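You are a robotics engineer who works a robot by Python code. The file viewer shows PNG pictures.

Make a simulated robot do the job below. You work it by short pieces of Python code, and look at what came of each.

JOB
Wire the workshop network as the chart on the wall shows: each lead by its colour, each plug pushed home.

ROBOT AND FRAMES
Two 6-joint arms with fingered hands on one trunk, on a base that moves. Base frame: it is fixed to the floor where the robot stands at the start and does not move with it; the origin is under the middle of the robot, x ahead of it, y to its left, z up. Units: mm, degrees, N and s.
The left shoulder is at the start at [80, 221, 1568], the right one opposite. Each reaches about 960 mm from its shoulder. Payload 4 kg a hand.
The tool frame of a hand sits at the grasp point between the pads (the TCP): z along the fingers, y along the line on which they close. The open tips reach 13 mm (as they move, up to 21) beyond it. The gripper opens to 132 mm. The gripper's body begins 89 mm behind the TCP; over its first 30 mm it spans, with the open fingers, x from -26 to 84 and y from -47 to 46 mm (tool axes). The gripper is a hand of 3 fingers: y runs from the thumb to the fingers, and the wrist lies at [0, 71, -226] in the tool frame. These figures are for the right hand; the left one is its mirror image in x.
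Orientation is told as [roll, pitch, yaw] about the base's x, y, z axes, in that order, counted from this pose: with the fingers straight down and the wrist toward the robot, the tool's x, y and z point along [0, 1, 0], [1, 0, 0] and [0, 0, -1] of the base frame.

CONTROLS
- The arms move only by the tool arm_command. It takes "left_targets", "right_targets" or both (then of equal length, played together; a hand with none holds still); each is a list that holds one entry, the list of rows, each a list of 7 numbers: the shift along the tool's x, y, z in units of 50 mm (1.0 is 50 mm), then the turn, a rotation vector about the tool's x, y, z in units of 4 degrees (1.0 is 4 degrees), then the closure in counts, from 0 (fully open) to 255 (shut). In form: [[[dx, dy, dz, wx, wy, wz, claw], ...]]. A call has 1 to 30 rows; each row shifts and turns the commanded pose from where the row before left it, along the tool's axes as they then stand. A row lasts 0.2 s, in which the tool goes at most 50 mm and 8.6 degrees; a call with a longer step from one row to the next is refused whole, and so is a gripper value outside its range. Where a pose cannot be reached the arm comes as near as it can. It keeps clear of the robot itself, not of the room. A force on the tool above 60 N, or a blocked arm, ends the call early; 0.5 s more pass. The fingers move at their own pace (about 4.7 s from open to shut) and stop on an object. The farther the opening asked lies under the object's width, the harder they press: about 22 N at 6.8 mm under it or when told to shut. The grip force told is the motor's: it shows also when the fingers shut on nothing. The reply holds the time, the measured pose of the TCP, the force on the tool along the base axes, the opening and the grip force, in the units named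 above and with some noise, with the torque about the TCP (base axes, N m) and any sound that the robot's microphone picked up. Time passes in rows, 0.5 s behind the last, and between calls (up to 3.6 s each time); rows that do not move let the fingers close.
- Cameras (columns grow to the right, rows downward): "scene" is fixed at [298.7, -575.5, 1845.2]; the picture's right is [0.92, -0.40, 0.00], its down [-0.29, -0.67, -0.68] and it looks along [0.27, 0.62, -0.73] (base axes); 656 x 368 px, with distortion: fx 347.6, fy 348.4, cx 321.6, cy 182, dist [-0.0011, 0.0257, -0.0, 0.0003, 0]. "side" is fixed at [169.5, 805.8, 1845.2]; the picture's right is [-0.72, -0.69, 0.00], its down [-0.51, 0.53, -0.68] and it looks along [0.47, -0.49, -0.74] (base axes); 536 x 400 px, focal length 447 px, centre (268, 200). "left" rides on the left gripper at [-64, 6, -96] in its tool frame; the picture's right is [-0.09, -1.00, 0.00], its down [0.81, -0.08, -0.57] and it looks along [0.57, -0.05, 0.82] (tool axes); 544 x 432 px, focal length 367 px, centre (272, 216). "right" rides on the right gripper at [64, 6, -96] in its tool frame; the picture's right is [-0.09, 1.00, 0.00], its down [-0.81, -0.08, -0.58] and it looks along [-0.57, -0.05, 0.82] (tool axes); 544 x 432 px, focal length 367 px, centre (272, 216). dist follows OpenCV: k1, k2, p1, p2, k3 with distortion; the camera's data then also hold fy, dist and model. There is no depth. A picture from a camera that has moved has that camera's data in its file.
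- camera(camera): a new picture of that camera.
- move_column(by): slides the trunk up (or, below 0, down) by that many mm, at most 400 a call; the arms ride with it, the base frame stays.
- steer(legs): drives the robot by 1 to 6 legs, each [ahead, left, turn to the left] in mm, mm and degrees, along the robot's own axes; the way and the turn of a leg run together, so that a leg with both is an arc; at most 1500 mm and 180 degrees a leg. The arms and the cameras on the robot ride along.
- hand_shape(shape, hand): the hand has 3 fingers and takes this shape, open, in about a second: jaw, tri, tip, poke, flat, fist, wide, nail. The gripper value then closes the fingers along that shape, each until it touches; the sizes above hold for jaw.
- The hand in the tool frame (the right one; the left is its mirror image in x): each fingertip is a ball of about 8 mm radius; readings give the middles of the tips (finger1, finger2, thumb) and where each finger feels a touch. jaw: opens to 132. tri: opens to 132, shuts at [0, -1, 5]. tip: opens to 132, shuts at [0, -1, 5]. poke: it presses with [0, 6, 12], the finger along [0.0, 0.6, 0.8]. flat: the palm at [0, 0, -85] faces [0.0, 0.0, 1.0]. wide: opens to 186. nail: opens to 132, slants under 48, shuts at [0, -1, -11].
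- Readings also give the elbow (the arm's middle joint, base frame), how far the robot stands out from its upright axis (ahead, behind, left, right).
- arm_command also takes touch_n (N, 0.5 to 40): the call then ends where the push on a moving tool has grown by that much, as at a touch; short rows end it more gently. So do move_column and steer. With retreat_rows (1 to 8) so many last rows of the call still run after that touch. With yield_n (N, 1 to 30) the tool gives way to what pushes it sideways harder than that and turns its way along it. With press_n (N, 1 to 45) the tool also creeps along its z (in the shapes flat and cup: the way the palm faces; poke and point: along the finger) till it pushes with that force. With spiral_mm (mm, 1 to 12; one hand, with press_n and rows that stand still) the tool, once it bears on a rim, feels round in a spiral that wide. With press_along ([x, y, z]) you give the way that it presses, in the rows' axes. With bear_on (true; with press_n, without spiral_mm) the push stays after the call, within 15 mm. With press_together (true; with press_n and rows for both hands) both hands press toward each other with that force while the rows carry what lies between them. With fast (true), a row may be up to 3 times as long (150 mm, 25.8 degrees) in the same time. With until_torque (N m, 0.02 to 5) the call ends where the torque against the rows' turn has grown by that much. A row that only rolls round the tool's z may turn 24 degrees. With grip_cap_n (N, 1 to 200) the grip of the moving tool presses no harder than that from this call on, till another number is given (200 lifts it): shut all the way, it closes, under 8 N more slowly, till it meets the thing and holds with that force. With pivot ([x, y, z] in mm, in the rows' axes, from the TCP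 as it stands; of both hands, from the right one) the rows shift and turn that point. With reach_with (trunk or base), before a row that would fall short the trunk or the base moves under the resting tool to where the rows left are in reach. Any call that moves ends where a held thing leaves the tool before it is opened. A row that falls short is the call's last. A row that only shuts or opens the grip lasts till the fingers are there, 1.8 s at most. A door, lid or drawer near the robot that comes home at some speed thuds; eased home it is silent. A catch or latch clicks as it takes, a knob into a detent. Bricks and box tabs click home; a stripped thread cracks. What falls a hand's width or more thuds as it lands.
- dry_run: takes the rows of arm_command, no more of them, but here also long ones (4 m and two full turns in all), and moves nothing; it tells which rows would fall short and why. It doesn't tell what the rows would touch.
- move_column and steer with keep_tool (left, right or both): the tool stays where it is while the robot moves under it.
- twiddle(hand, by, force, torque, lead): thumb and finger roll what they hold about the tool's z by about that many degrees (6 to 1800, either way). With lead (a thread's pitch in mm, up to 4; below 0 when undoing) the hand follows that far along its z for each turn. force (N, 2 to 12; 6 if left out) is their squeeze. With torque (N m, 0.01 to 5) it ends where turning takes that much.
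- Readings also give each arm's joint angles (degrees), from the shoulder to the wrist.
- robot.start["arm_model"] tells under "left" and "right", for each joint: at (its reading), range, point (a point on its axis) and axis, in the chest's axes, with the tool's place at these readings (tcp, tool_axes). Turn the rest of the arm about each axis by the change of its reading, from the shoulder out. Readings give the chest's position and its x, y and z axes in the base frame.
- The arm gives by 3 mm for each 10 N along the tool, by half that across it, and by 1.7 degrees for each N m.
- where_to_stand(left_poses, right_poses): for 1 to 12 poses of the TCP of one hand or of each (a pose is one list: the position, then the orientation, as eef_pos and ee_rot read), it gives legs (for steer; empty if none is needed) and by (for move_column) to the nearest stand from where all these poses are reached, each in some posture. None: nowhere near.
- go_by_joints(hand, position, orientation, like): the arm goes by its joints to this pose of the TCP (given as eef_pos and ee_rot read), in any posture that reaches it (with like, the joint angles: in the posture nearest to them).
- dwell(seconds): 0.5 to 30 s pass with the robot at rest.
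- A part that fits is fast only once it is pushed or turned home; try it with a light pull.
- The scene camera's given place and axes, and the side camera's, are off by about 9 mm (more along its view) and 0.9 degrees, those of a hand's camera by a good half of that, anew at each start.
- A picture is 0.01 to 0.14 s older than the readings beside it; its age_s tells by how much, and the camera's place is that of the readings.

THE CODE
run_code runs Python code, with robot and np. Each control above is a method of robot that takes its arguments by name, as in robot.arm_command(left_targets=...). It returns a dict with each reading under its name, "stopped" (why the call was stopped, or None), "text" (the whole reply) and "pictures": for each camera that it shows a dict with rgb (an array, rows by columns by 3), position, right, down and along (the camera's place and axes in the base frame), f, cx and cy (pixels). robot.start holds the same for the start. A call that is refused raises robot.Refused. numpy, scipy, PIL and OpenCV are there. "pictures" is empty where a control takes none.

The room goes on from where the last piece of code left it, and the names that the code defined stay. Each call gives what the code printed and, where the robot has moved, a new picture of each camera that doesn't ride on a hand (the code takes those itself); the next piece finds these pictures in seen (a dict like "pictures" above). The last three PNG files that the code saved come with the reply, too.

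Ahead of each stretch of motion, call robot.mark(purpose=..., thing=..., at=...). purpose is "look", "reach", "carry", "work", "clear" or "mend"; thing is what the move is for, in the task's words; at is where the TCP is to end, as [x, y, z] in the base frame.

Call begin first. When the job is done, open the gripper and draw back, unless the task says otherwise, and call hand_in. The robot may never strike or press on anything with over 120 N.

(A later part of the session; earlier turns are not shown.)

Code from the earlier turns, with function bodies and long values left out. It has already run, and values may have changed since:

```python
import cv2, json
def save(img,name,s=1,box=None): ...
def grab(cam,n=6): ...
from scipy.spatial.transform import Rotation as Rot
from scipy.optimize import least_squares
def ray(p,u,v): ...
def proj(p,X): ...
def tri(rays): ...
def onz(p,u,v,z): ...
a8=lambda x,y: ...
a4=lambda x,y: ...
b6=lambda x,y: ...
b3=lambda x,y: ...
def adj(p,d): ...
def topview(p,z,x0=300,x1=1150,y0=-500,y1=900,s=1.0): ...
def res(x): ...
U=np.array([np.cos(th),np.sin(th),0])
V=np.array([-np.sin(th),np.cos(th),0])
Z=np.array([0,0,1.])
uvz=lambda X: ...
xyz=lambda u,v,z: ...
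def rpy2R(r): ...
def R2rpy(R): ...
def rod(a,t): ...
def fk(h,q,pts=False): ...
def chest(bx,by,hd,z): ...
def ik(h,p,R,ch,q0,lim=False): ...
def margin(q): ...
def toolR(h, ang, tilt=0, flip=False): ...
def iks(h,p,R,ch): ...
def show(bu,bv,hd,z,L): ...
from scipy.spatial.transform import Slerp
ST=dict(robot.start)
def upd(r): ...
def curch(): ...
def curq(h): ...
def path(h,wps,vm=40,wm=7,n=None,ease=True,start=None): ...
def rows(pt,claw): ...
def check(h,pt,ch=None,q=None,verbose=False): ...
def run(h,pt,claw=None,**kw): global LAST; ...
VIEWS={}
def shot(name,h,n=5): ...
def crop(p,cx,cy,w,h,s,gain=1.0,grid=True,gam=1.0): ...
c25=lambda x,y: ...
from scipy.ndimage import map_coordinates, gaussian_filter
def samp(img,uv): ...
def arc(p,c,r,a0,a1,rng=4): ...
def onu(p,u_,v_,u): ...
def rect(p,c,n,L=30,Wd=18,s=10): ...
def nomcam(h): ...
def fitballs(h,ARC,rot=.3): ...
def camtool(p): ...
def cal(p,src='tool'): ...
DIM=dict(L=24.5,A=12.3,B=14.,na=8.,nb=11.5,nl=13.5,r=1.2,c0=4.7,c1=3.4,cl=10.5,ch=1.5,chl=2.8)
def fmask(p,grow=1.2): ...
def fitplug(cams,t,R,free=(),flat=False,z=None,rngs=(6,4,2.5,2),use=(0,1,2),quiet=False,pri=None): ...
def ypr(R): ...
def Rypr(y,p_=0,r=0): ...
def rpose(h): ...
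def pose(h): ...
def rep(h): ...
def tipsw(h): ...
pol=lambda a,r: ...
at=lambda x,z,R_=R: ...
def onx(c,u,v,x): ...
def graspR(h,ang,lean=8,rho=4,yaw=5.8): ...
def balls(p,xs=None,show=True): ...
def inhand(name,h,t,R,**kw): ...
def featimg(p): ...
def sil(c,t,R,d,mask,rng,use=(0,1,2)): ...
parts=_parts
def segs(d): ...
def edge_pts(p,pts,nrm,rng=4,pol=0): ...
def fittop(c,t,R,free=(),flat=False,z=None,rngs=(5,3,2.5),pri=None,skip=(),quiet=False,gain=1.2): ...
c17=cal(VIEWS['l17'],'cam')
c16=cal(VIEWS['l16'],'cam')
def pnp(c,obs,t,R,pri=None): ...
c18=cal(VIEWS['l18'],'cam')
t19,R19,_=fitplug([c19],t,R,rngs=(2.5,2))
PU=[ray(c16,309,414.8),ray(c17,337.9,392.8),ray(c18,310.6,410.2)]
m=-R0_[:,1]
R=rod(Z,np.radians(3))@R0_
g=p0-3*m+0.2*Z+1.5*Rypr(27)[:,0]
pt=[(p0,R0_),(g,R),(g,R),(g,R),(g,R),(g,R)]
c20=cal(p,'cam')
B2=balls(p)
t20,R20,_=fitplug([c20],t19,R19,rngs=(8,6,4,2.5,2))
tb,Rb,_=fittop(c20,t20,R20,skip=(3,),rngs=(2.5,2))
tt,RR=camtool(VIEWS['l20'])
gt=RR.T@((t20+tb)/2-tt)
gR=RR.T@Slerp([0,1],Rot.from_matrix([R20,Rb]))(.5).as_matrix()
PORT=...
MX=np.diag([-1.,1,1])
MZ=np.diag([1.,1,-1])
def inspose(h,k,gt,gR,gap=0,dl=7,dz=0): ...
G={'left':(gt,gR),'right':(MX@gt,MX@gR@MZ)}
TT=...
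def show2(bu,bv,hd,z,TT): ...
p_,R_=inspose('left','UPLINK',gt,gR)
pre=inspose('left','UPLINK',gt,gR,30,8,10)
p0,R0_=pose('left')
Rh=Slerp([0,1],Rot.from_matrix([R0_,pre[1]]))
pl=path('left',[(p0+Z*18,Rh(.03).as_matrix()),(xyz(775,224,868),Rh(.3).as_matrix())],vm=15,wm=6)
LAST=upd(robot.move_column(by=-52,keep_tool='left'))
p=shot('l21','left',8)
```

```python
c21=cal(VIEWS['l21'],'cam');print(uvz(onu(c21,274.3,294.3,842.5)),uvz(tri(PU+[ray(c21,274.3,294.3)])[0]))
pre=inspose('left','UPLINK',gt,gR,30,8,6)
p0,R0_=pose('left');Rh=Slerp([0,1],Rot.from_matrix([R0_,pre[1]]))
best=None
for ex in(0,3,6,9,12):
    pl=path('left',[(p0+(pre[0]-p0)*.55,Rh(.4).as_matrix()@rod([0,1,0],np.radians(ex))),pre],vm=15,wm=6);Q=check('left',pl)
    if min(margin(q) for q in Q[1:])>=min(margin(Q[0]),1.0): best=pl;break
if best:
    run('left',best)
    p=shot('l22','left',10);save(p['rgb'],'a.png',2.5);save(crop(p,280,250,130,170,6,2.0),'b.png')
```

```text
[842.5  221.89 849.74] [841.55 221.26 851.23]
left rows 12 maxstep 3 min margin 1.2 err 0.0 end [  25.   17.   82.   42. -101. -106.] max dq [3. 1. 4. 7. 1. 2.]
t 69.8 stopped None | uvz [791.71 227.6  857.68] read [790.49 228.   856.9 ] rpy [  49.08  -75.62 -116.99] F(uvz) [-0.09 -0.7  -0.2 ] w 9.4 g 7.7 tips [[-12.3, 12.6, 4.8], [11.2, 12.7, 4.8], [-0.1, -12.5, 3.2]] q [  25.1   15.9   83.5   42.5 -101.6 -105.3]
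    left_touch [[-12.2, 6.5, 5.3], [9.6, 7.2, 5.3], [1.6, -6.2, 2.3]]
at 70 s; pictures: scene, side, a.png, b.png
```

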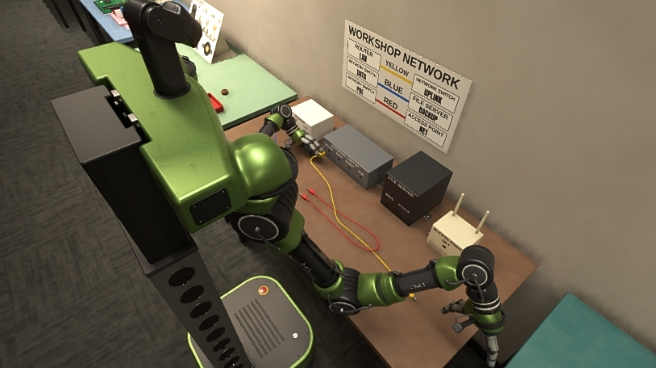

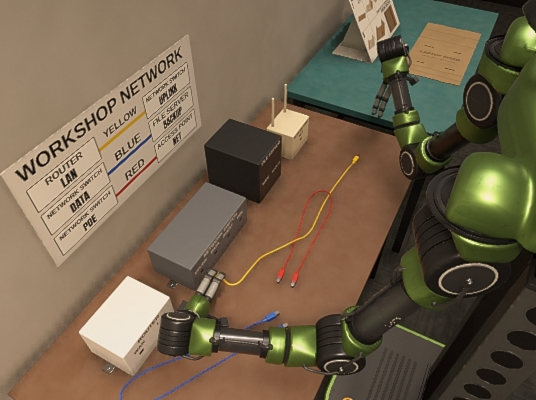

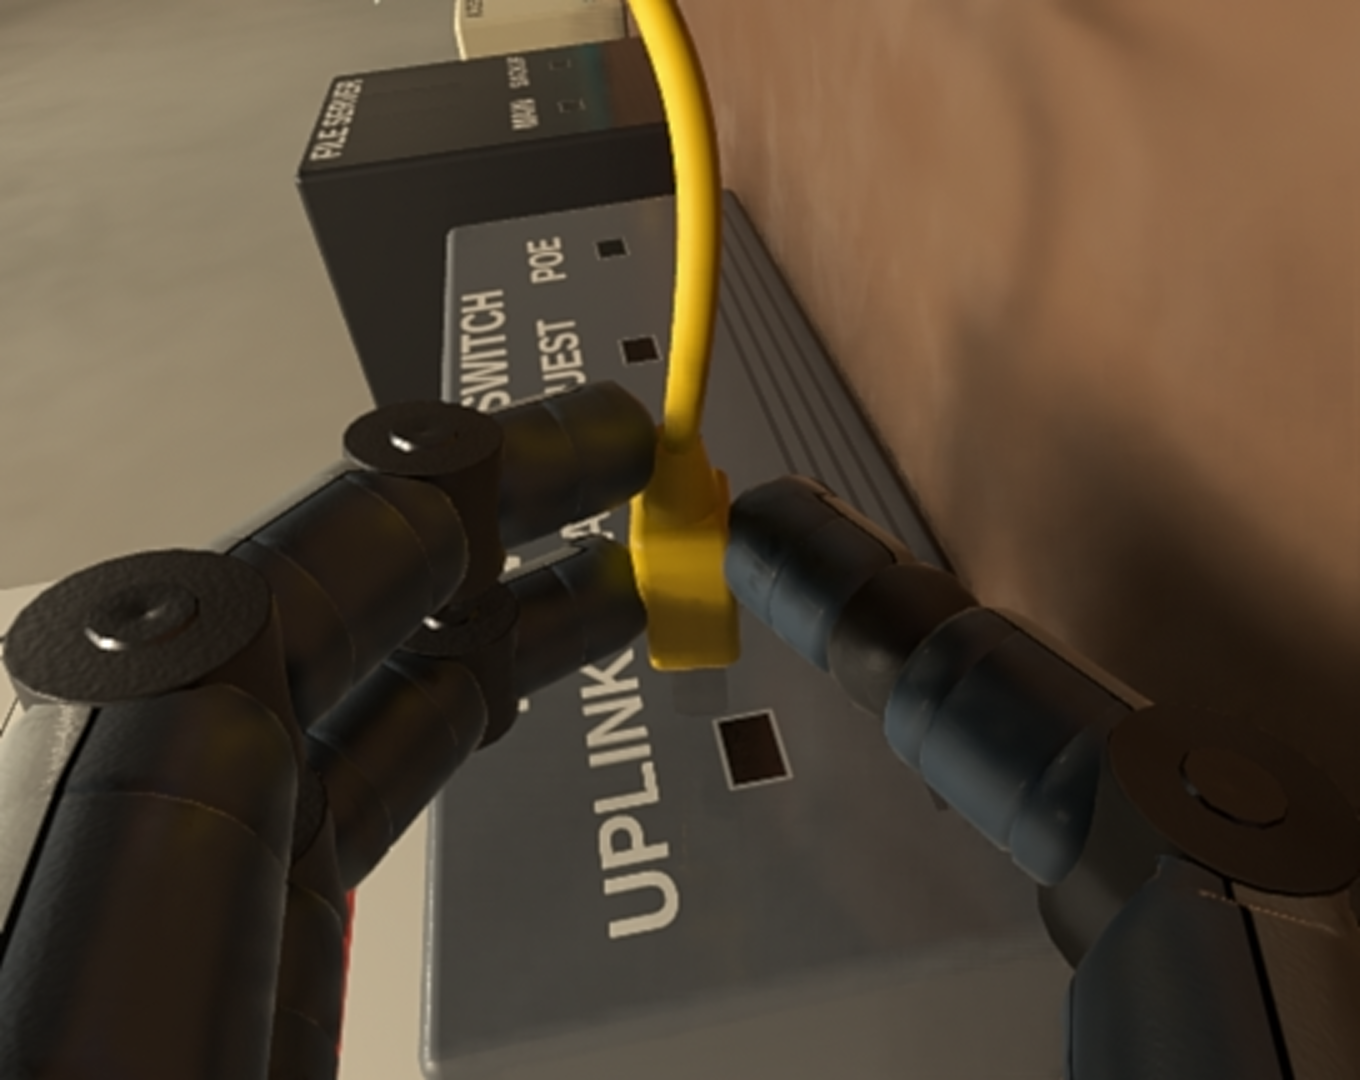

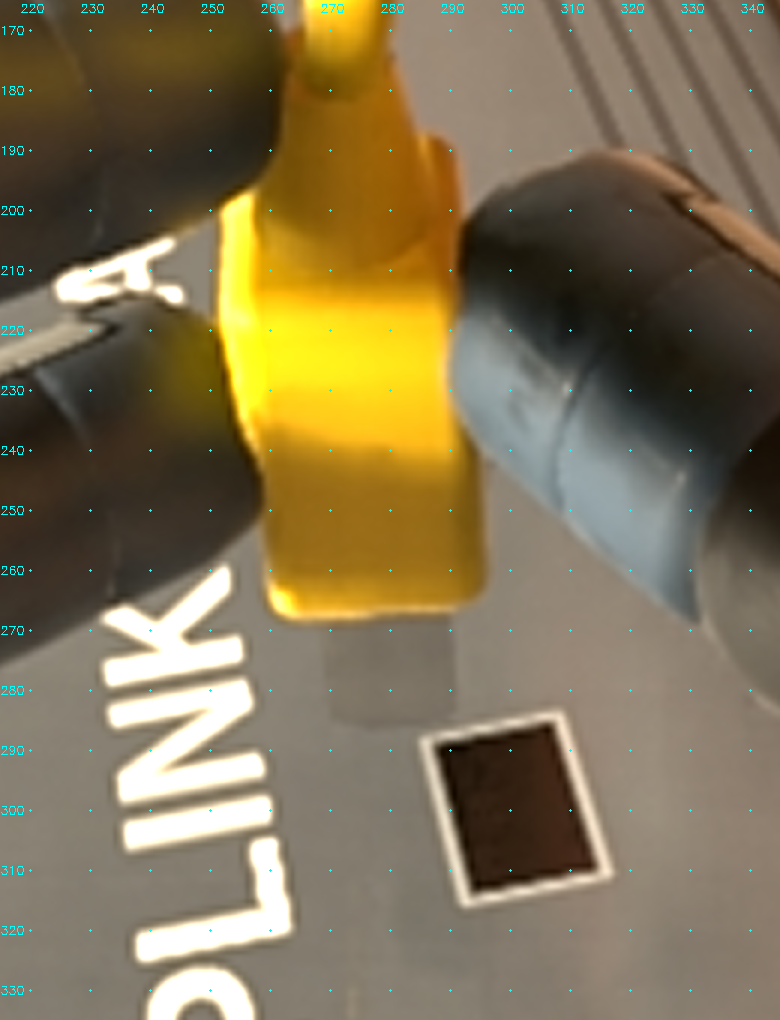

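```python
RIM=[13.3,9.4]
def rimpts(c,P_,rng=3,excl=None):
    out=[];mask=fmask(c,1.0)
    if excl is not None: mask=mask|excl
    w,h=RIM[0]/2,RIM[1]/2
    for i,(a,b) in enumerate([((-w,h),(w,h)),((-w,-h),(w,-h)),((w,-h),(w,h)),((-w,-h),(-w,h))]):
        ab=np.linspace(a,b,16)[2:-2];q=proj(c,P_+ab[:,:1]*V+ab[:,1:]*Z);e=q[-1]-q[0];nr=np.array([e[1],-e[0]])/np.linalg.norm(e)
        q=np.array([x for x in q if 4<x[0]<540 and 4<x[1]<428 and not mask[int(x[1]),int(x[0])]]).reshape(-1,2)
        t=np.arange(-rng,rng+.01,.05);uv=q[:,None]+t[None,:,None]*nr
        if len(q):
            j=gaussian_filter(samp(c['f32'],uv).sum(2),(0,6)).argmax(1);ok=(j>2)&(j<len(t)-3);out.append(uv[np.arange(len(q)),j][ok])
        else: out.append(q)
    return out
def rimres(c,P_,E,rim=None):
    w,h=np.array(rim if rim is not None else RIM)/2;r=[]
    for (a,b),e_ in zip([((-w,h),(w,h)),((-w,-h),(w,-h)),((w,-h),(w,h)),((-w,-h),(-w,h))],E):
        q=proj(c,np.array([P_+a[0]*V+a[1]*Z,P_+b[0]*V+b[1]*Z]));e=q[1]-q[0];r.append((e_-q[0])@(np.array([e[1],-e[0]])/np.linalg.norm(e))/.2)
    return np.concatenate(r)
def fitport(c,px,u=842.5,fixu=False,excl=None):
    P_=onu(c,*px,u)
    for rng in(4,2):
        E=rimpts(c,P_,rng,excl)
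        if fixu:
            s=least_squares(lambda x:rimres(c,xyz(u,x[0],x[1]),E,x[2:]),np.r_[uvz(P_)[1:],RIM],loss='soft_l1');P_=xyz(u,*s.x[:2])
        else:
            s=least_squares(lambda x:rimres(c,x,E),P_,loss='soft_l1');P_=s.x
    print('port',uvz(P_),'px',proj(c,P_),s.x[2:] if fixu else '',[len(e) for e in E],'res %.2f'%(np.median(abs(s.fun))*.2));return P_
c22=cal(VIEWS['l22'],'cam')
for px in[(301,299.8),(256.2,140.3),(244.5,99)]: fitport(c22,px,fixu=True)
for c,px in[(c21,(274.3,294.3)),(c21,(59.5,196.5)),(c16,(309,411)),(c17,(337.9,392.8)),(c18,(310.6,410.2))]: fitport(c,px,fixu=True)
print('bottom edge',[uvz(onu(c22,*q,842.5)) for q in edge_pts(c22,np.array([[300,86.],[335,149],[375,220]]),np.tile([.87,-.49],(3,1)),5)[0]])
tt,RR=camtool(VIEWS['l22'])
t22,R22,_=fitplug([c22],tt+RR@gt,RR@gR,rngs=(2.5,2));im=fitplug.im
tb,Rb,_=fittop(c22,tt+RR@gt,RR@gR,skip=(3,7),rngs=(2.2,2),gain=2);save(fittop.im,'b.png');save(im,'a.png')
print('prior',uvz(tt+RR@gt),ypr(RR@gR))
```

```text
port [842.5  222.37 849.74] px [300.6  299.18] [13.68  9.8 ] [12, 12, 12, 12] res 0.03
port [842.5   90.49 849.87] px [255.92 139.93] [14.71  9.92] [12, 12, 12, 12] res 0.07
port [842.5   24.17 849.95] px [244.43  99.04] [16.53 10.12] [12, 12, 12, 12] res 0.10
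port [842.5  221.69 849.52] px [274.1  293.77] [13.76  9.81] [12, 12, 12, 12] res 0.03
port [842.5   88.53 849.03] px [ 59.41 196.7 ] [14.05  9.91] [12, 12, 12, 12] res 0.05
port [842.5  221.47 850.08] px [309.07 411.05] [13.77  9.89] [12, 12, 12, 12] res 0.02
port [842.5  222.25 851.22] px [338.03 392.37] [13.72  9.84] [12, 12, 12, 12] res 0.02
port [842.5  220.54 850.77] px [310.34 409.53] [13.66  9.8 ] [12, 12, 12, 12] res 0.03
bottom edge [array([842.5 ,  16.2 , 802.21]), array([842.5 , 117.02, 802.2 ]), array([842.5 , 184.88, 802.02])]
plug uvz [815.82 219.41 856.66] ypr [18.49 -0.06  9.06] {} med res 0.22 px n 115 sd [0.4  0.19 0.05 0.25 0.13 0.75]
plug uvz [813.24 221.64 856.63] ypr [15.3  -0.27 11.18] {} res 0.18 sd [0.76 0.32 0.14 1.44 0.44 0.45]
prior [812.5  221.87 856.76] [15.76  0.22  8.04]
at 70 s; pictures: b.png, a.png
```

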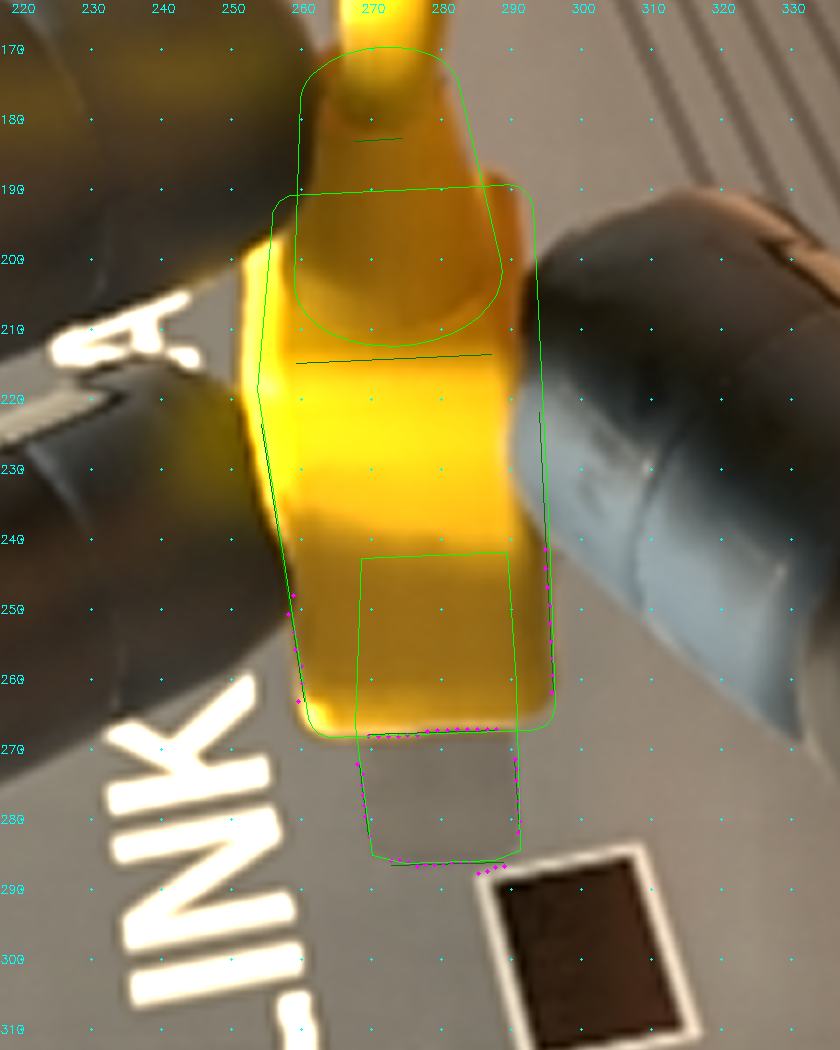

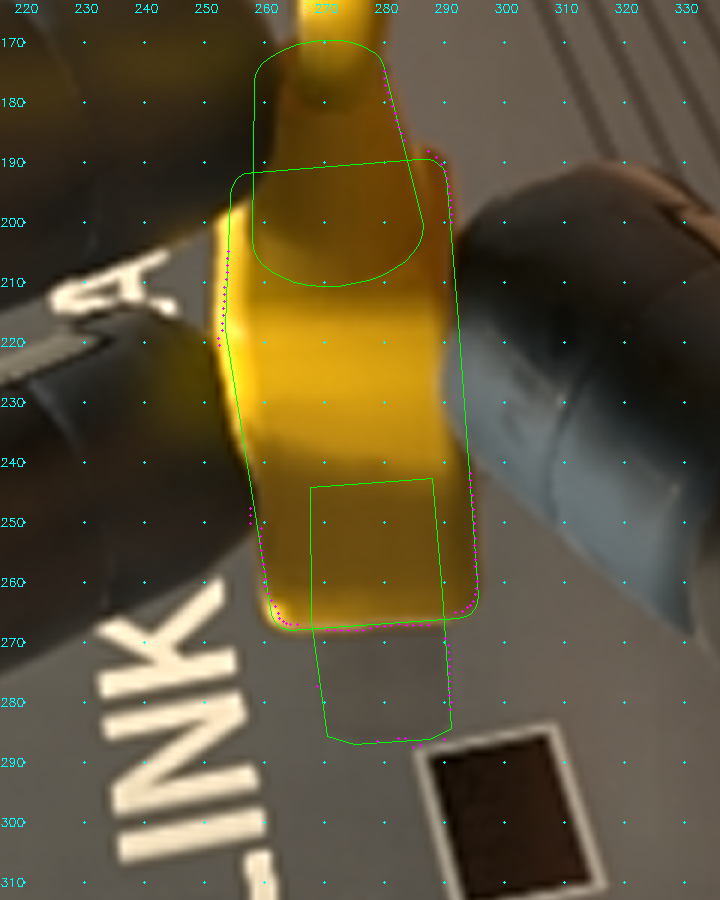

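```python
RIM=[13.7,9.82]
Pt=fitport(c22,(301,299.8),fixu=True)
tt,RR=camtool(VIEWS['l22']);gt=RR.T@(xyz(813.0,221.7,856.65)-tt);gR=RR.T@Rypr(15.7,0,9.3)
PORT['UPLINK']=Pt
tg=inspose('left','UPLINK',gt,gR,16.5,7.8,0)
pl=path('left',[tg],n=4);check('left',pl)
run('left',pl+[pl[-1]]*2)
p=shot('l23','left',10);c23=cal(p,'cam');save(crop(p,282,270,90,110,11,2.0),'b.png');tt,RR=camtool(p);print(uvz(tt+RR@gt),proj(c23,Pt))
```

```text
port [842.5  222.37 849.75] px [300.59 299.18] [13.68  9.8 ] [12, 12, 12, 12] res 0.03
left rows 4 maxstep 5 min margin 13.7 err 0.0 end [  25.   19.   77.   43.  -99. -107.] max dq [0. 1. 2. 0. 1. 0.]
t 71.0 stopped None | uvz [805.2  227.19 851.35] read [802.8  228.18 850.5 ] rpy [  53.29  -76.53 -121.05] F(uvz) [-0.31 -0.74 -1.  ] w 9.4 g 8.0 tips [[-12.3, 12.6, 4.8], [11.2, 12.7, 4.8], [-0.1, -12.5, 3.2]] q [  24.7   17.9   78.8   43.4  -99.7 -106.5]
    left_mean force [0.39, 0.36, -0.18]
    left_touch [[-11.6, 7.0, 5.4], [10.3, 5.2, 6.1], [1.2, -6.0, 3.5]]
    right_mean force [0.22, 0.07, 0.48]
[826.49 221.28 850.49] [284.24 282.88]
at 71 s; pictures: scene, side, b.png
```

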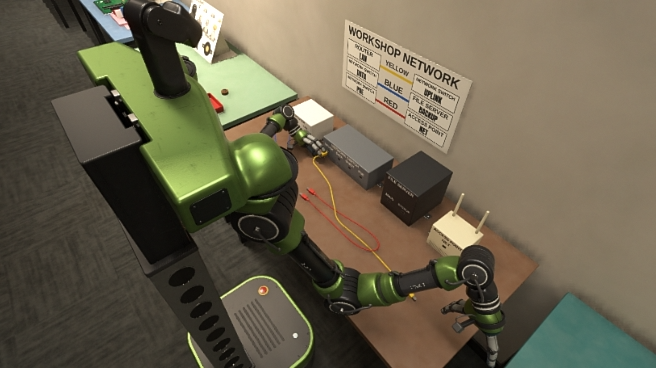

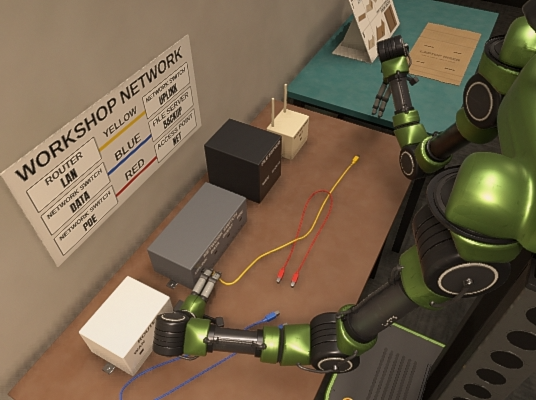

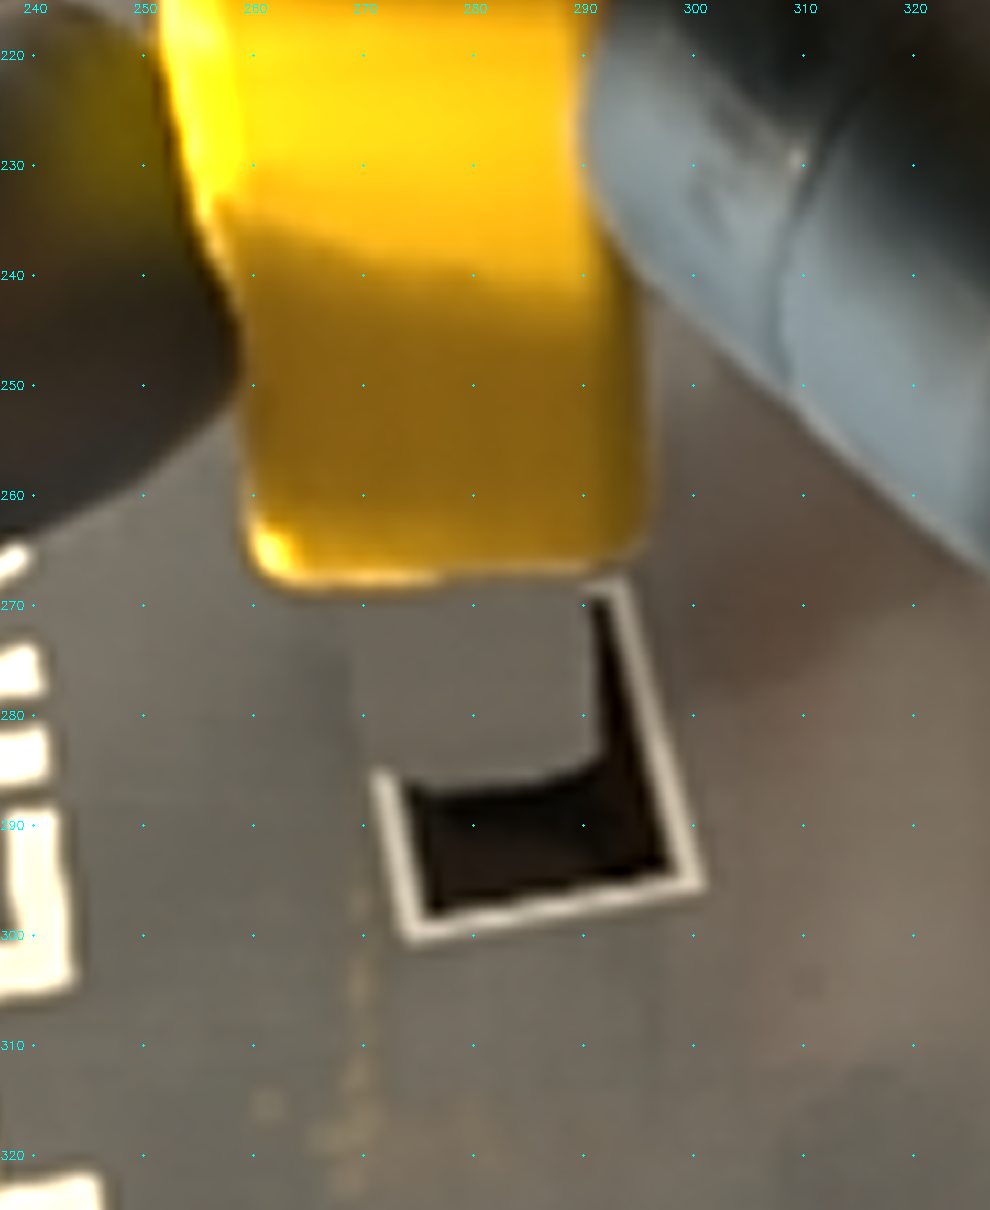

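```python
def plugmask(c,t,R):
    m=np.zeros((432,544),np.uint8)
    for X in parts(DIM): cv2.fillConvexPoly(m,cv2.convexHull(np.round(proj(c,t+X@R.T)-.5).astype(np.int32)),1)
    return cv2.dilate(m,np.ones((7,7),np.uint8))
Pt=fitport(c23,(284.3,284),fixu=True,excl=plugmask(c23,tt+RR@gt,RR@gR))
p0,R0_=pose('left');e=uvz(Pt-(p0+R0_@gt));print(e)
d=V*(e[1]-.2)+Z*e[2]
pt=[(p0,R0_),(p0+d+U*.3,R0_),(p0+d+U*1.3,R0_)]+[(p0+d+U*a,R0_) for a in np.arange(2.6,19,1.3)]
robot.mark(purpose='work',thing='yellow plug into switch UPLINK',at=[float(x) for x in p0+d+U*16])
run('left',pt,touch_n=5)
p=shot('l24','left',10);c24=cal(p,'cam');save(crop(p,282,240,130,170,7,2.2),'b.png');tt,RR=camtool(p);print(uvz(tt+RR@gt),proj(c24,Pt),ST['left_wrist_torque'])
```

```text
port [842.5  222.44 849.8 ] px [284.12 283.04] [13.78  9.7 ] [4, 10, 12, 0] res 0.04
[16.01  1.16 -0.68]
t 73.3 stopped stopped in row 9 (left hand): the force on the tool changed by as much as was asked; the commanded pose now lies on the row's line, as far along as the tool got | uvz [809.64 229.99 849.79] read [808.57 229.88 849.1 ] rpy [  53.81  -76.58 -121.73] F(uvz) [-2.73  0.25 -1.1 ] w 9.5 g 7.9 tips [[-12.3, 12.6, 4.8], [11.2, 12.7, 4.8], [-0.1, -12.5, 3.2]] q [  24.7   19.    76.8   43.6  -99.2 -107.1]
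    left_touch [[-11.7, 7.2, 5.8], [11.0, 6.3, 5.3], [1.6, -6.0, 3.2]]
    stopped in row 9 (left hand) the force on the tool changed by as much as was asked; the commanded pose now lies on the row's line, as far along as the tool got
[830.92 224.02 848.96] [278.31 271.12] [0.04, 0.02, 0.0]
at 73 s; pictures: scene, side, b.png
```

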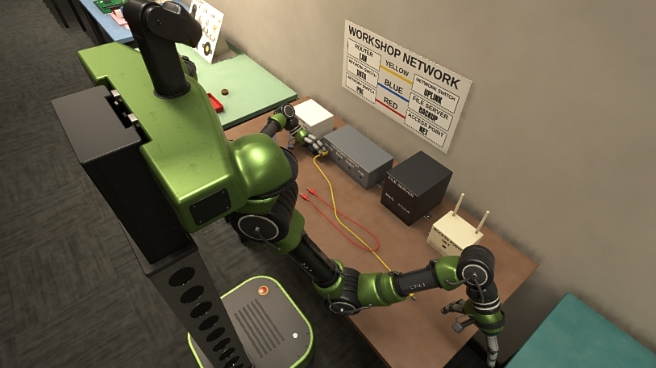

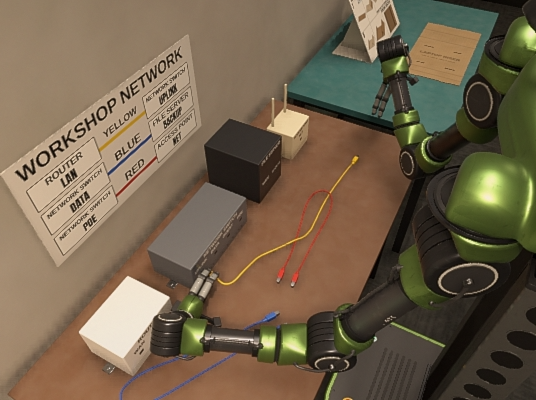

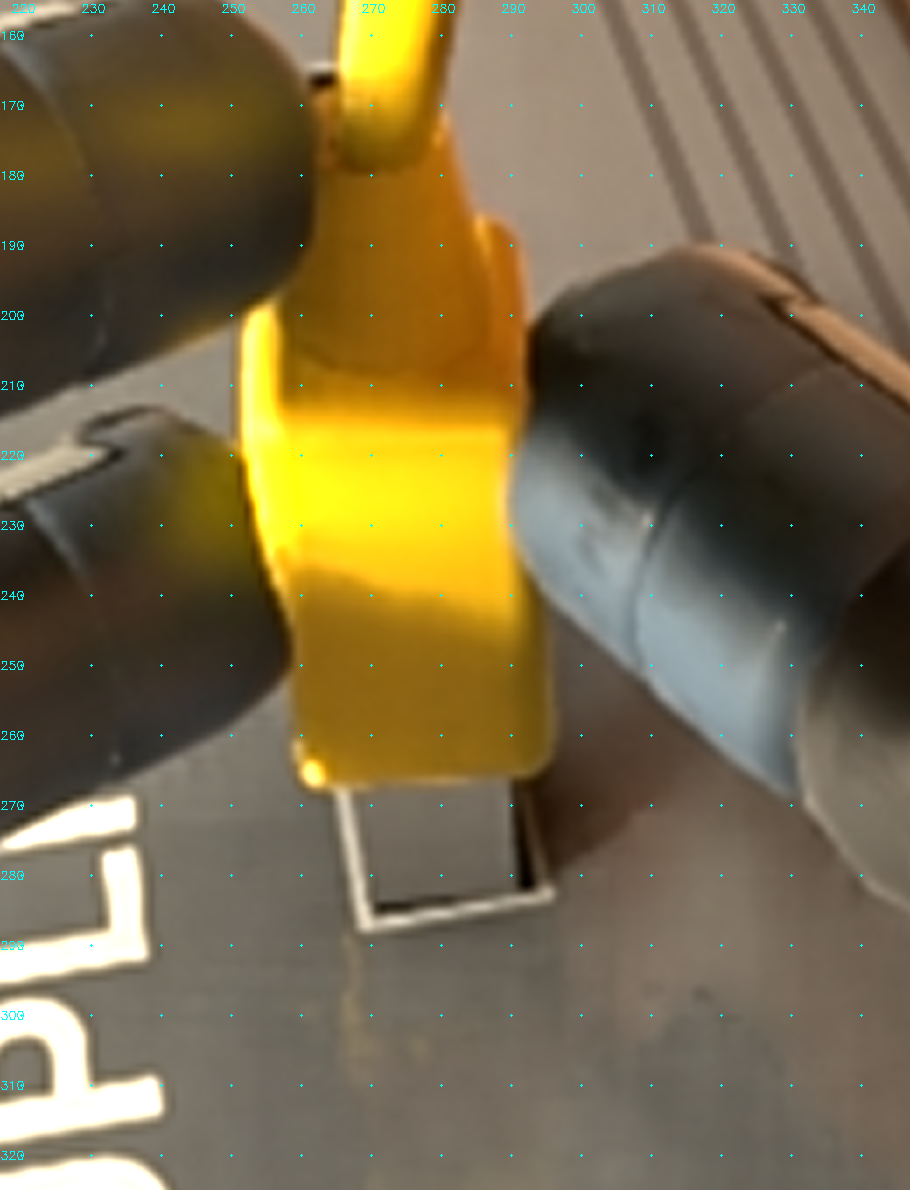

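```python
p0,R0_=pose('left');pv=p0+R0_@gt
pt=[(p0,R0_)]
for a in(.8,1.6,2.4,3,3,3,3):
    Rr=rod(U,np.radians(-a));pt.append((pv+Rr@(p0-pv),Rr@R0_))
run('left',pt,press_n=8,press_along=[float(x) for x in R0_.T@U])
p=shot('l25','left',10);c25_=cal(p,'cam');save(crop(p,282,240,130,170,7,2.2),'b.png');tt,RR=camtool(p);print(uvz(tt+RR@gt),proj(c25_,Pt),ST['left_wrist_torque'])
print(LAST['text'].split('\n')[-3:])
```

```text
t 74.9 stopped None | uvz [809.13 230.42 849.13] read [809.47 229.   850.8 ] rpy [  63.49  -78.37 -131.42] F(uvz) [-8.29  1.19  1.9 ] w 9.4 g 8.5 tips [[-12.3, 12.6, 4.8], [11.2, 12.7, 4.8], [-0.1, -12.5, 3.2]] q [  25.    19.9   73.9   45.8  -98.9 -108. ]
    left_mean force [-7.94, -1.37, 2.14]
    left_touch [[-12.0, 6.6, 5.6], [10.1, 6.1, 5.8], [0.7, -5.5, 3.2]]
    right_mean force [0.19, -0.25, 0.06]
[830.39 224.33 848.54] [277.38 271.52] [0.2, 0.15, 0.03]
['stands out: [604.0, 290.0, 499.0, 707.0]', 'chest position: [219.5, 71.6, 1296.9]', 'chest axes: [[0.9627, 0.2704, -0.0011], [-0.2704, 0.9627, 0.0005], [0.0012, -0.0002, 1.0]]']
at 75 s; pictures: scene, side, b.png
```

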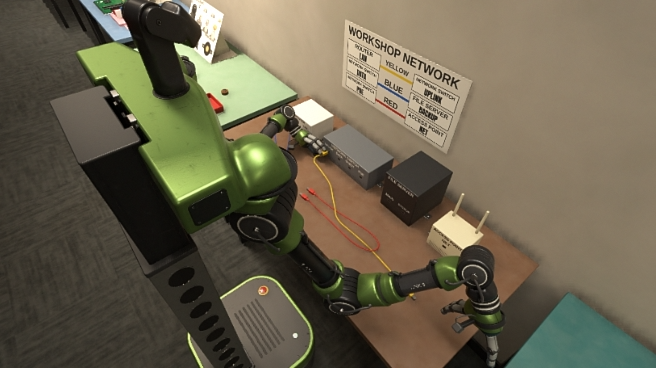

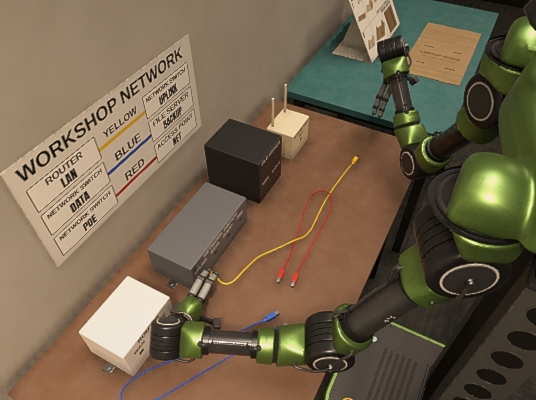

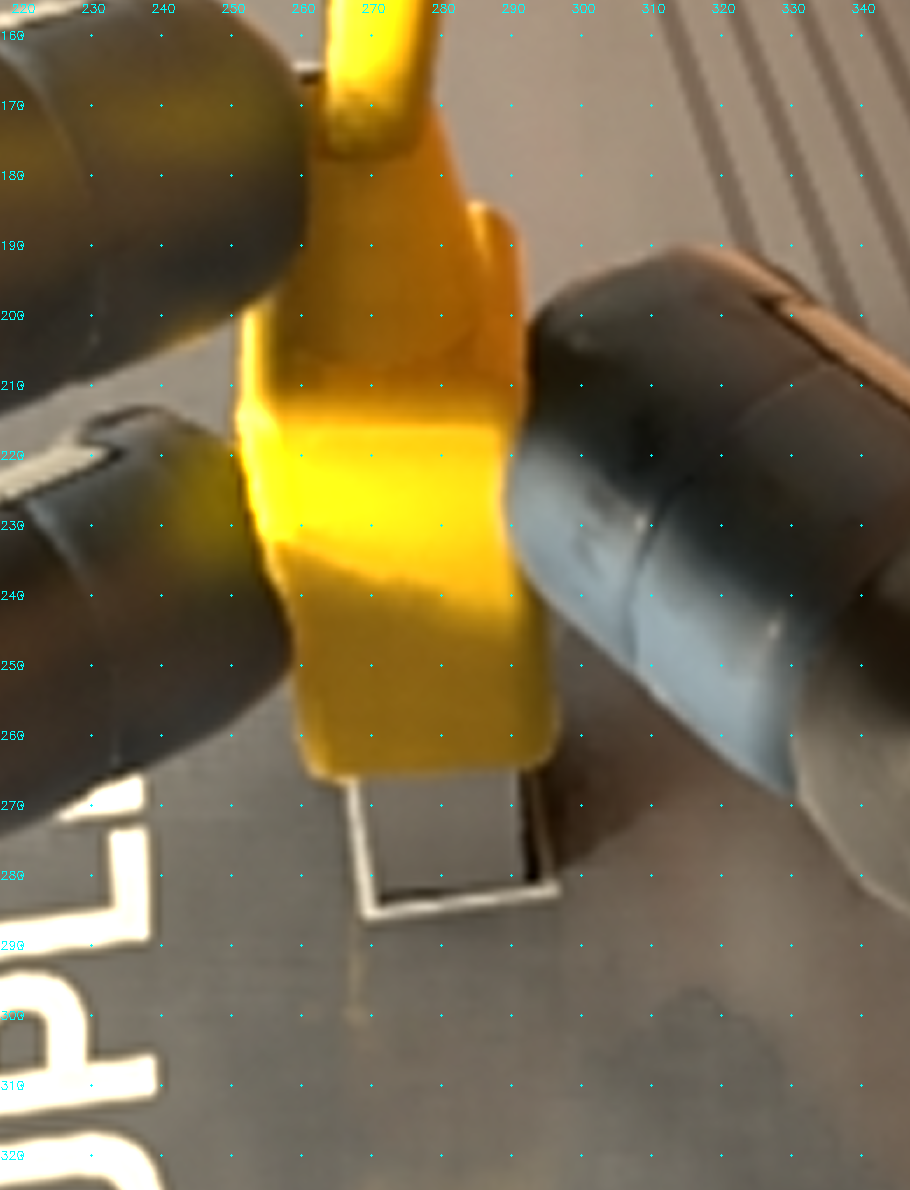

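```python
p0,R0_=pose('left')
pt=[(p0,R0_)]+[(p0-V*a+Z*b,R0_) for a,b in[(.4,.2),(.8,.4),(1.2,.5),(1.6,.5),(2,.5),(2,.5),(2,.5),(2,.5)]]
run('left',pt,press_n=5,press_along=[float(x) for x in R0_.T@U])
p=shot('l26','left',10);c26=cal(p,'cam');save(crop(p,282,240,130,170,7,2.2),'b.png');tt,RR=camtool(p);print(uvz(tt+RR@gt),proj(c26,Pt),uvz(np.array(ST['left_wrist_torque'])))
```

```text
t 76.7 stopped None | uvz [810.26 228.98 849.88] read [808.44 228.67 850.3 ] rpy [  63.62  -78.38 -131.47] F(uvz) [-5.02  2.45  1.4 ] w 9.5 g 8.3 tips [[-12.3, 12.6, 4.8], [12.3, 10.8, 4.4], [-0.1, -12.5, 3.2]] q [  24.9   19.6   74.4   45.9  -98.8 -107.8]
    left_mean force [-5.99, 1.43, 1.23]
    left_touch [[-13.0, 7.0, 6.2], [9.5, 6.1, 4.8], [1.5, -6.4, 2.8]]
    right_mean force [0.01, 0.04, 0.06]
[831.52 222.9  849.29] [279.5  272.22] [ 0.2 -0.   0. ]
at 77 s; pictures: scene, side, b.png
```

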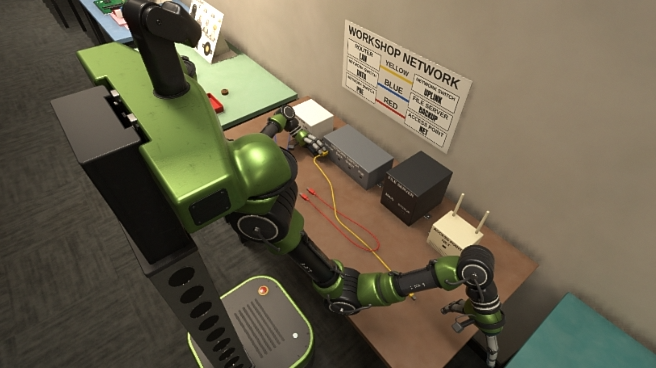

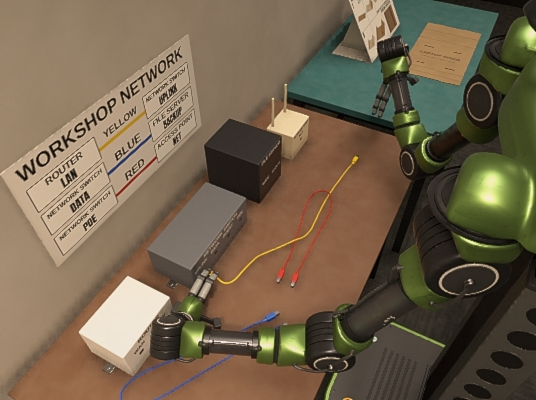

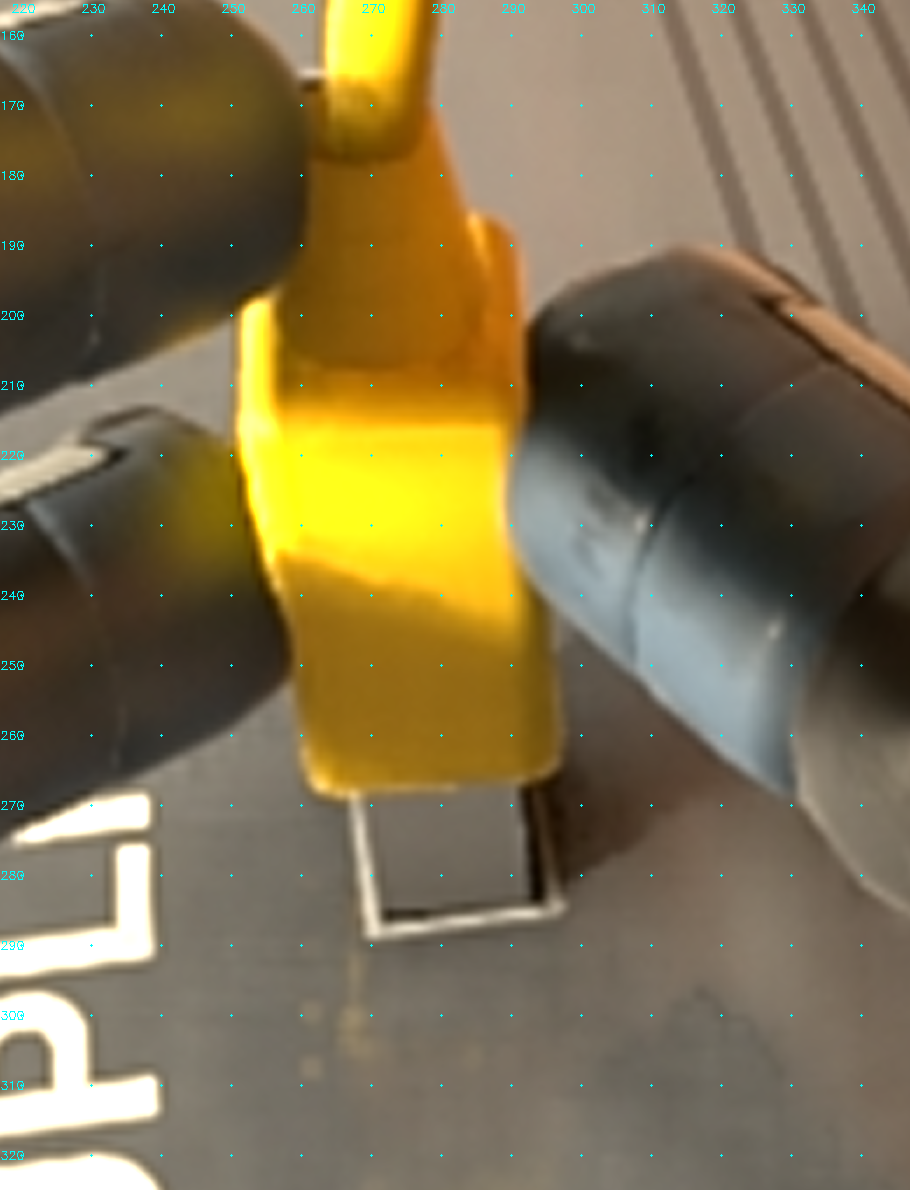

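```python
p0,R0_=pose('left')
pt=[(p0,R0_)]+[(p0+V*a,R0_) for a in(.4,.8,.8,.8,.8,.8,.8,.8,.8)]
run('left',pt,press_n=8,press_along=[float(x) for x in R0_.T@U],grip_cap_n=3)
p=shot('l27','left',10);c27=cal(p,'cam');save(crop(p,282,240,130,170,7,2.2),'b.png');tt,RR=camtool(p);print(uvz(tt+RR@gt),proj(c27,Pt),uvz(np.array(ST['left_wrist_torque'])))
```

```text
t 78.7 stopped None | uvz [812.06 228.68 849.13] read [812.49 227.94 850.8 ] rpy [  64.84  -78.53 -132.66] F(uvz) [-4.22  0.15  0.5 ] w 8.2 g 3.0 tips [[-11.2, 14.4, 6.1], [12.6, 12.5, 6.1], [-0.5, -13.1, 3.0]] q [  24.8   20.1   73.5   46.1  -98.6 -108. ]
    left_mean force [-5.12, -0.73, 0.79]
    left_touch [[-12.0, 8.0, 6.2], [10.0, 6.3, 6.2], [1.2, -6.1, 4.4]]
    right_mean force [0.26, 0.06, -0.12]
[833.32 222.61 848.57] [277.38 270.03] [ 0.03  0.01 -0.05]
at 79 s; pictures: scene, side, b.png
```

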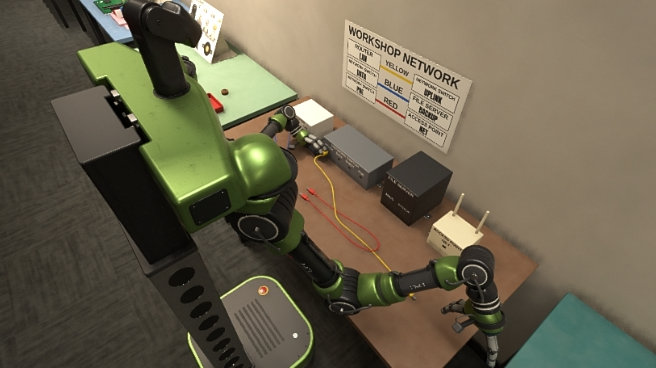

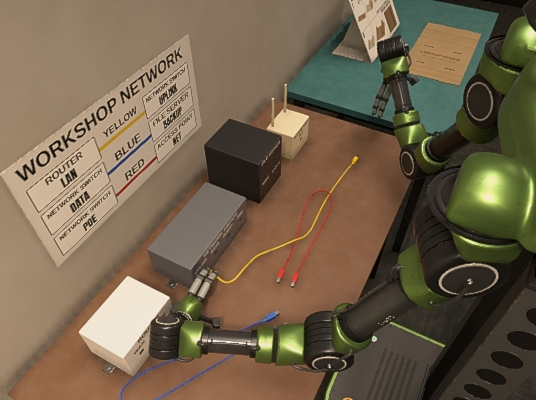

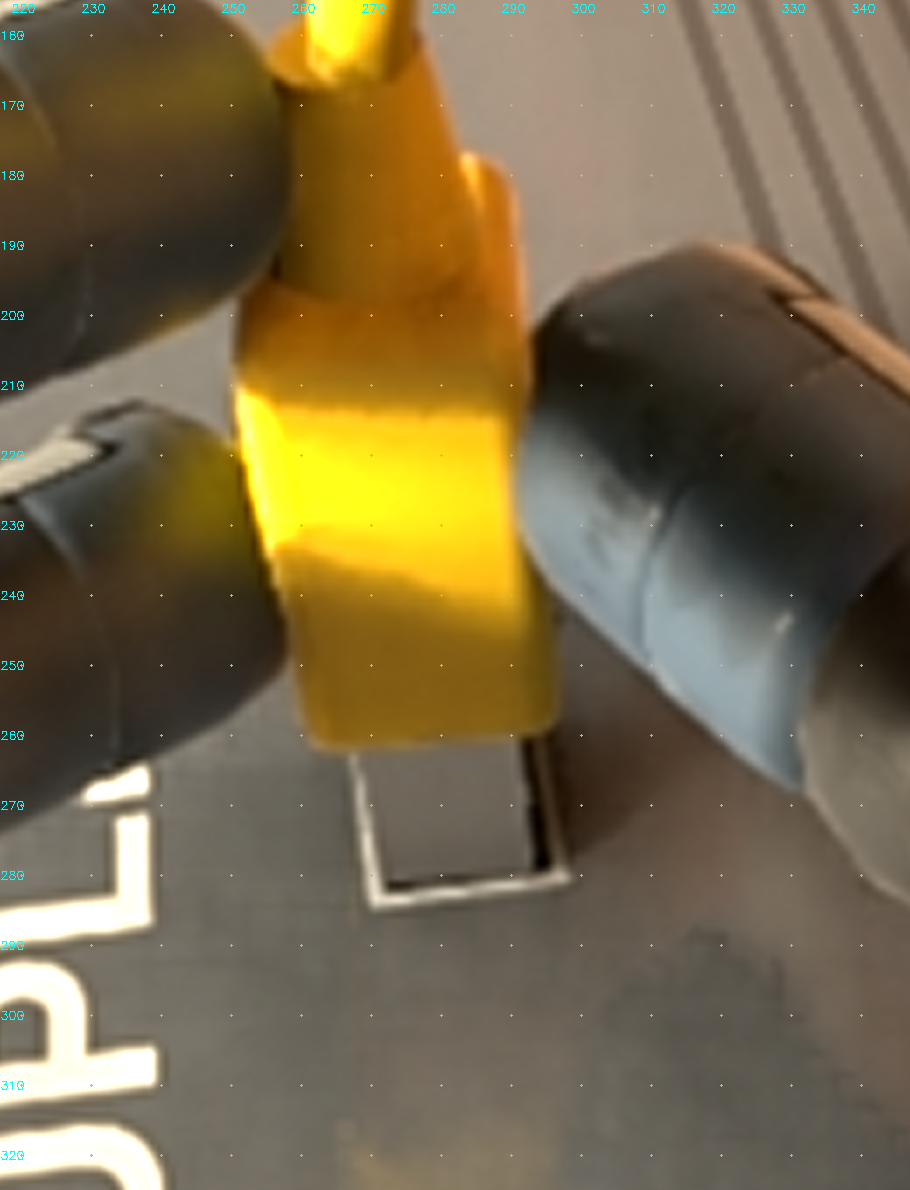

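```python
p=shot('l27b','left',30)
ims=[crop(VIEWS[k],283,y,44,44,16,2.6) for k,y in(('l23',281),('l24',276),('l26',276),('l27b',272))]
save(np.vstack([np.hstack(ims[:2]),np.hstack(ims[2:])]),'a.png')
S1=grab('scene',24);D1=grab('side',24)
save(np.hstack([crop(S1,323,152,36,36,20,1.6),crop(D1,208,276,36,36,20,1.8)]),'b.png')
save(crop(p,272,216,544,432,2.5,1.8,grid=False),'c.png')
```

```text
at 79 s; pictures: a.png, b.png, c.png
```

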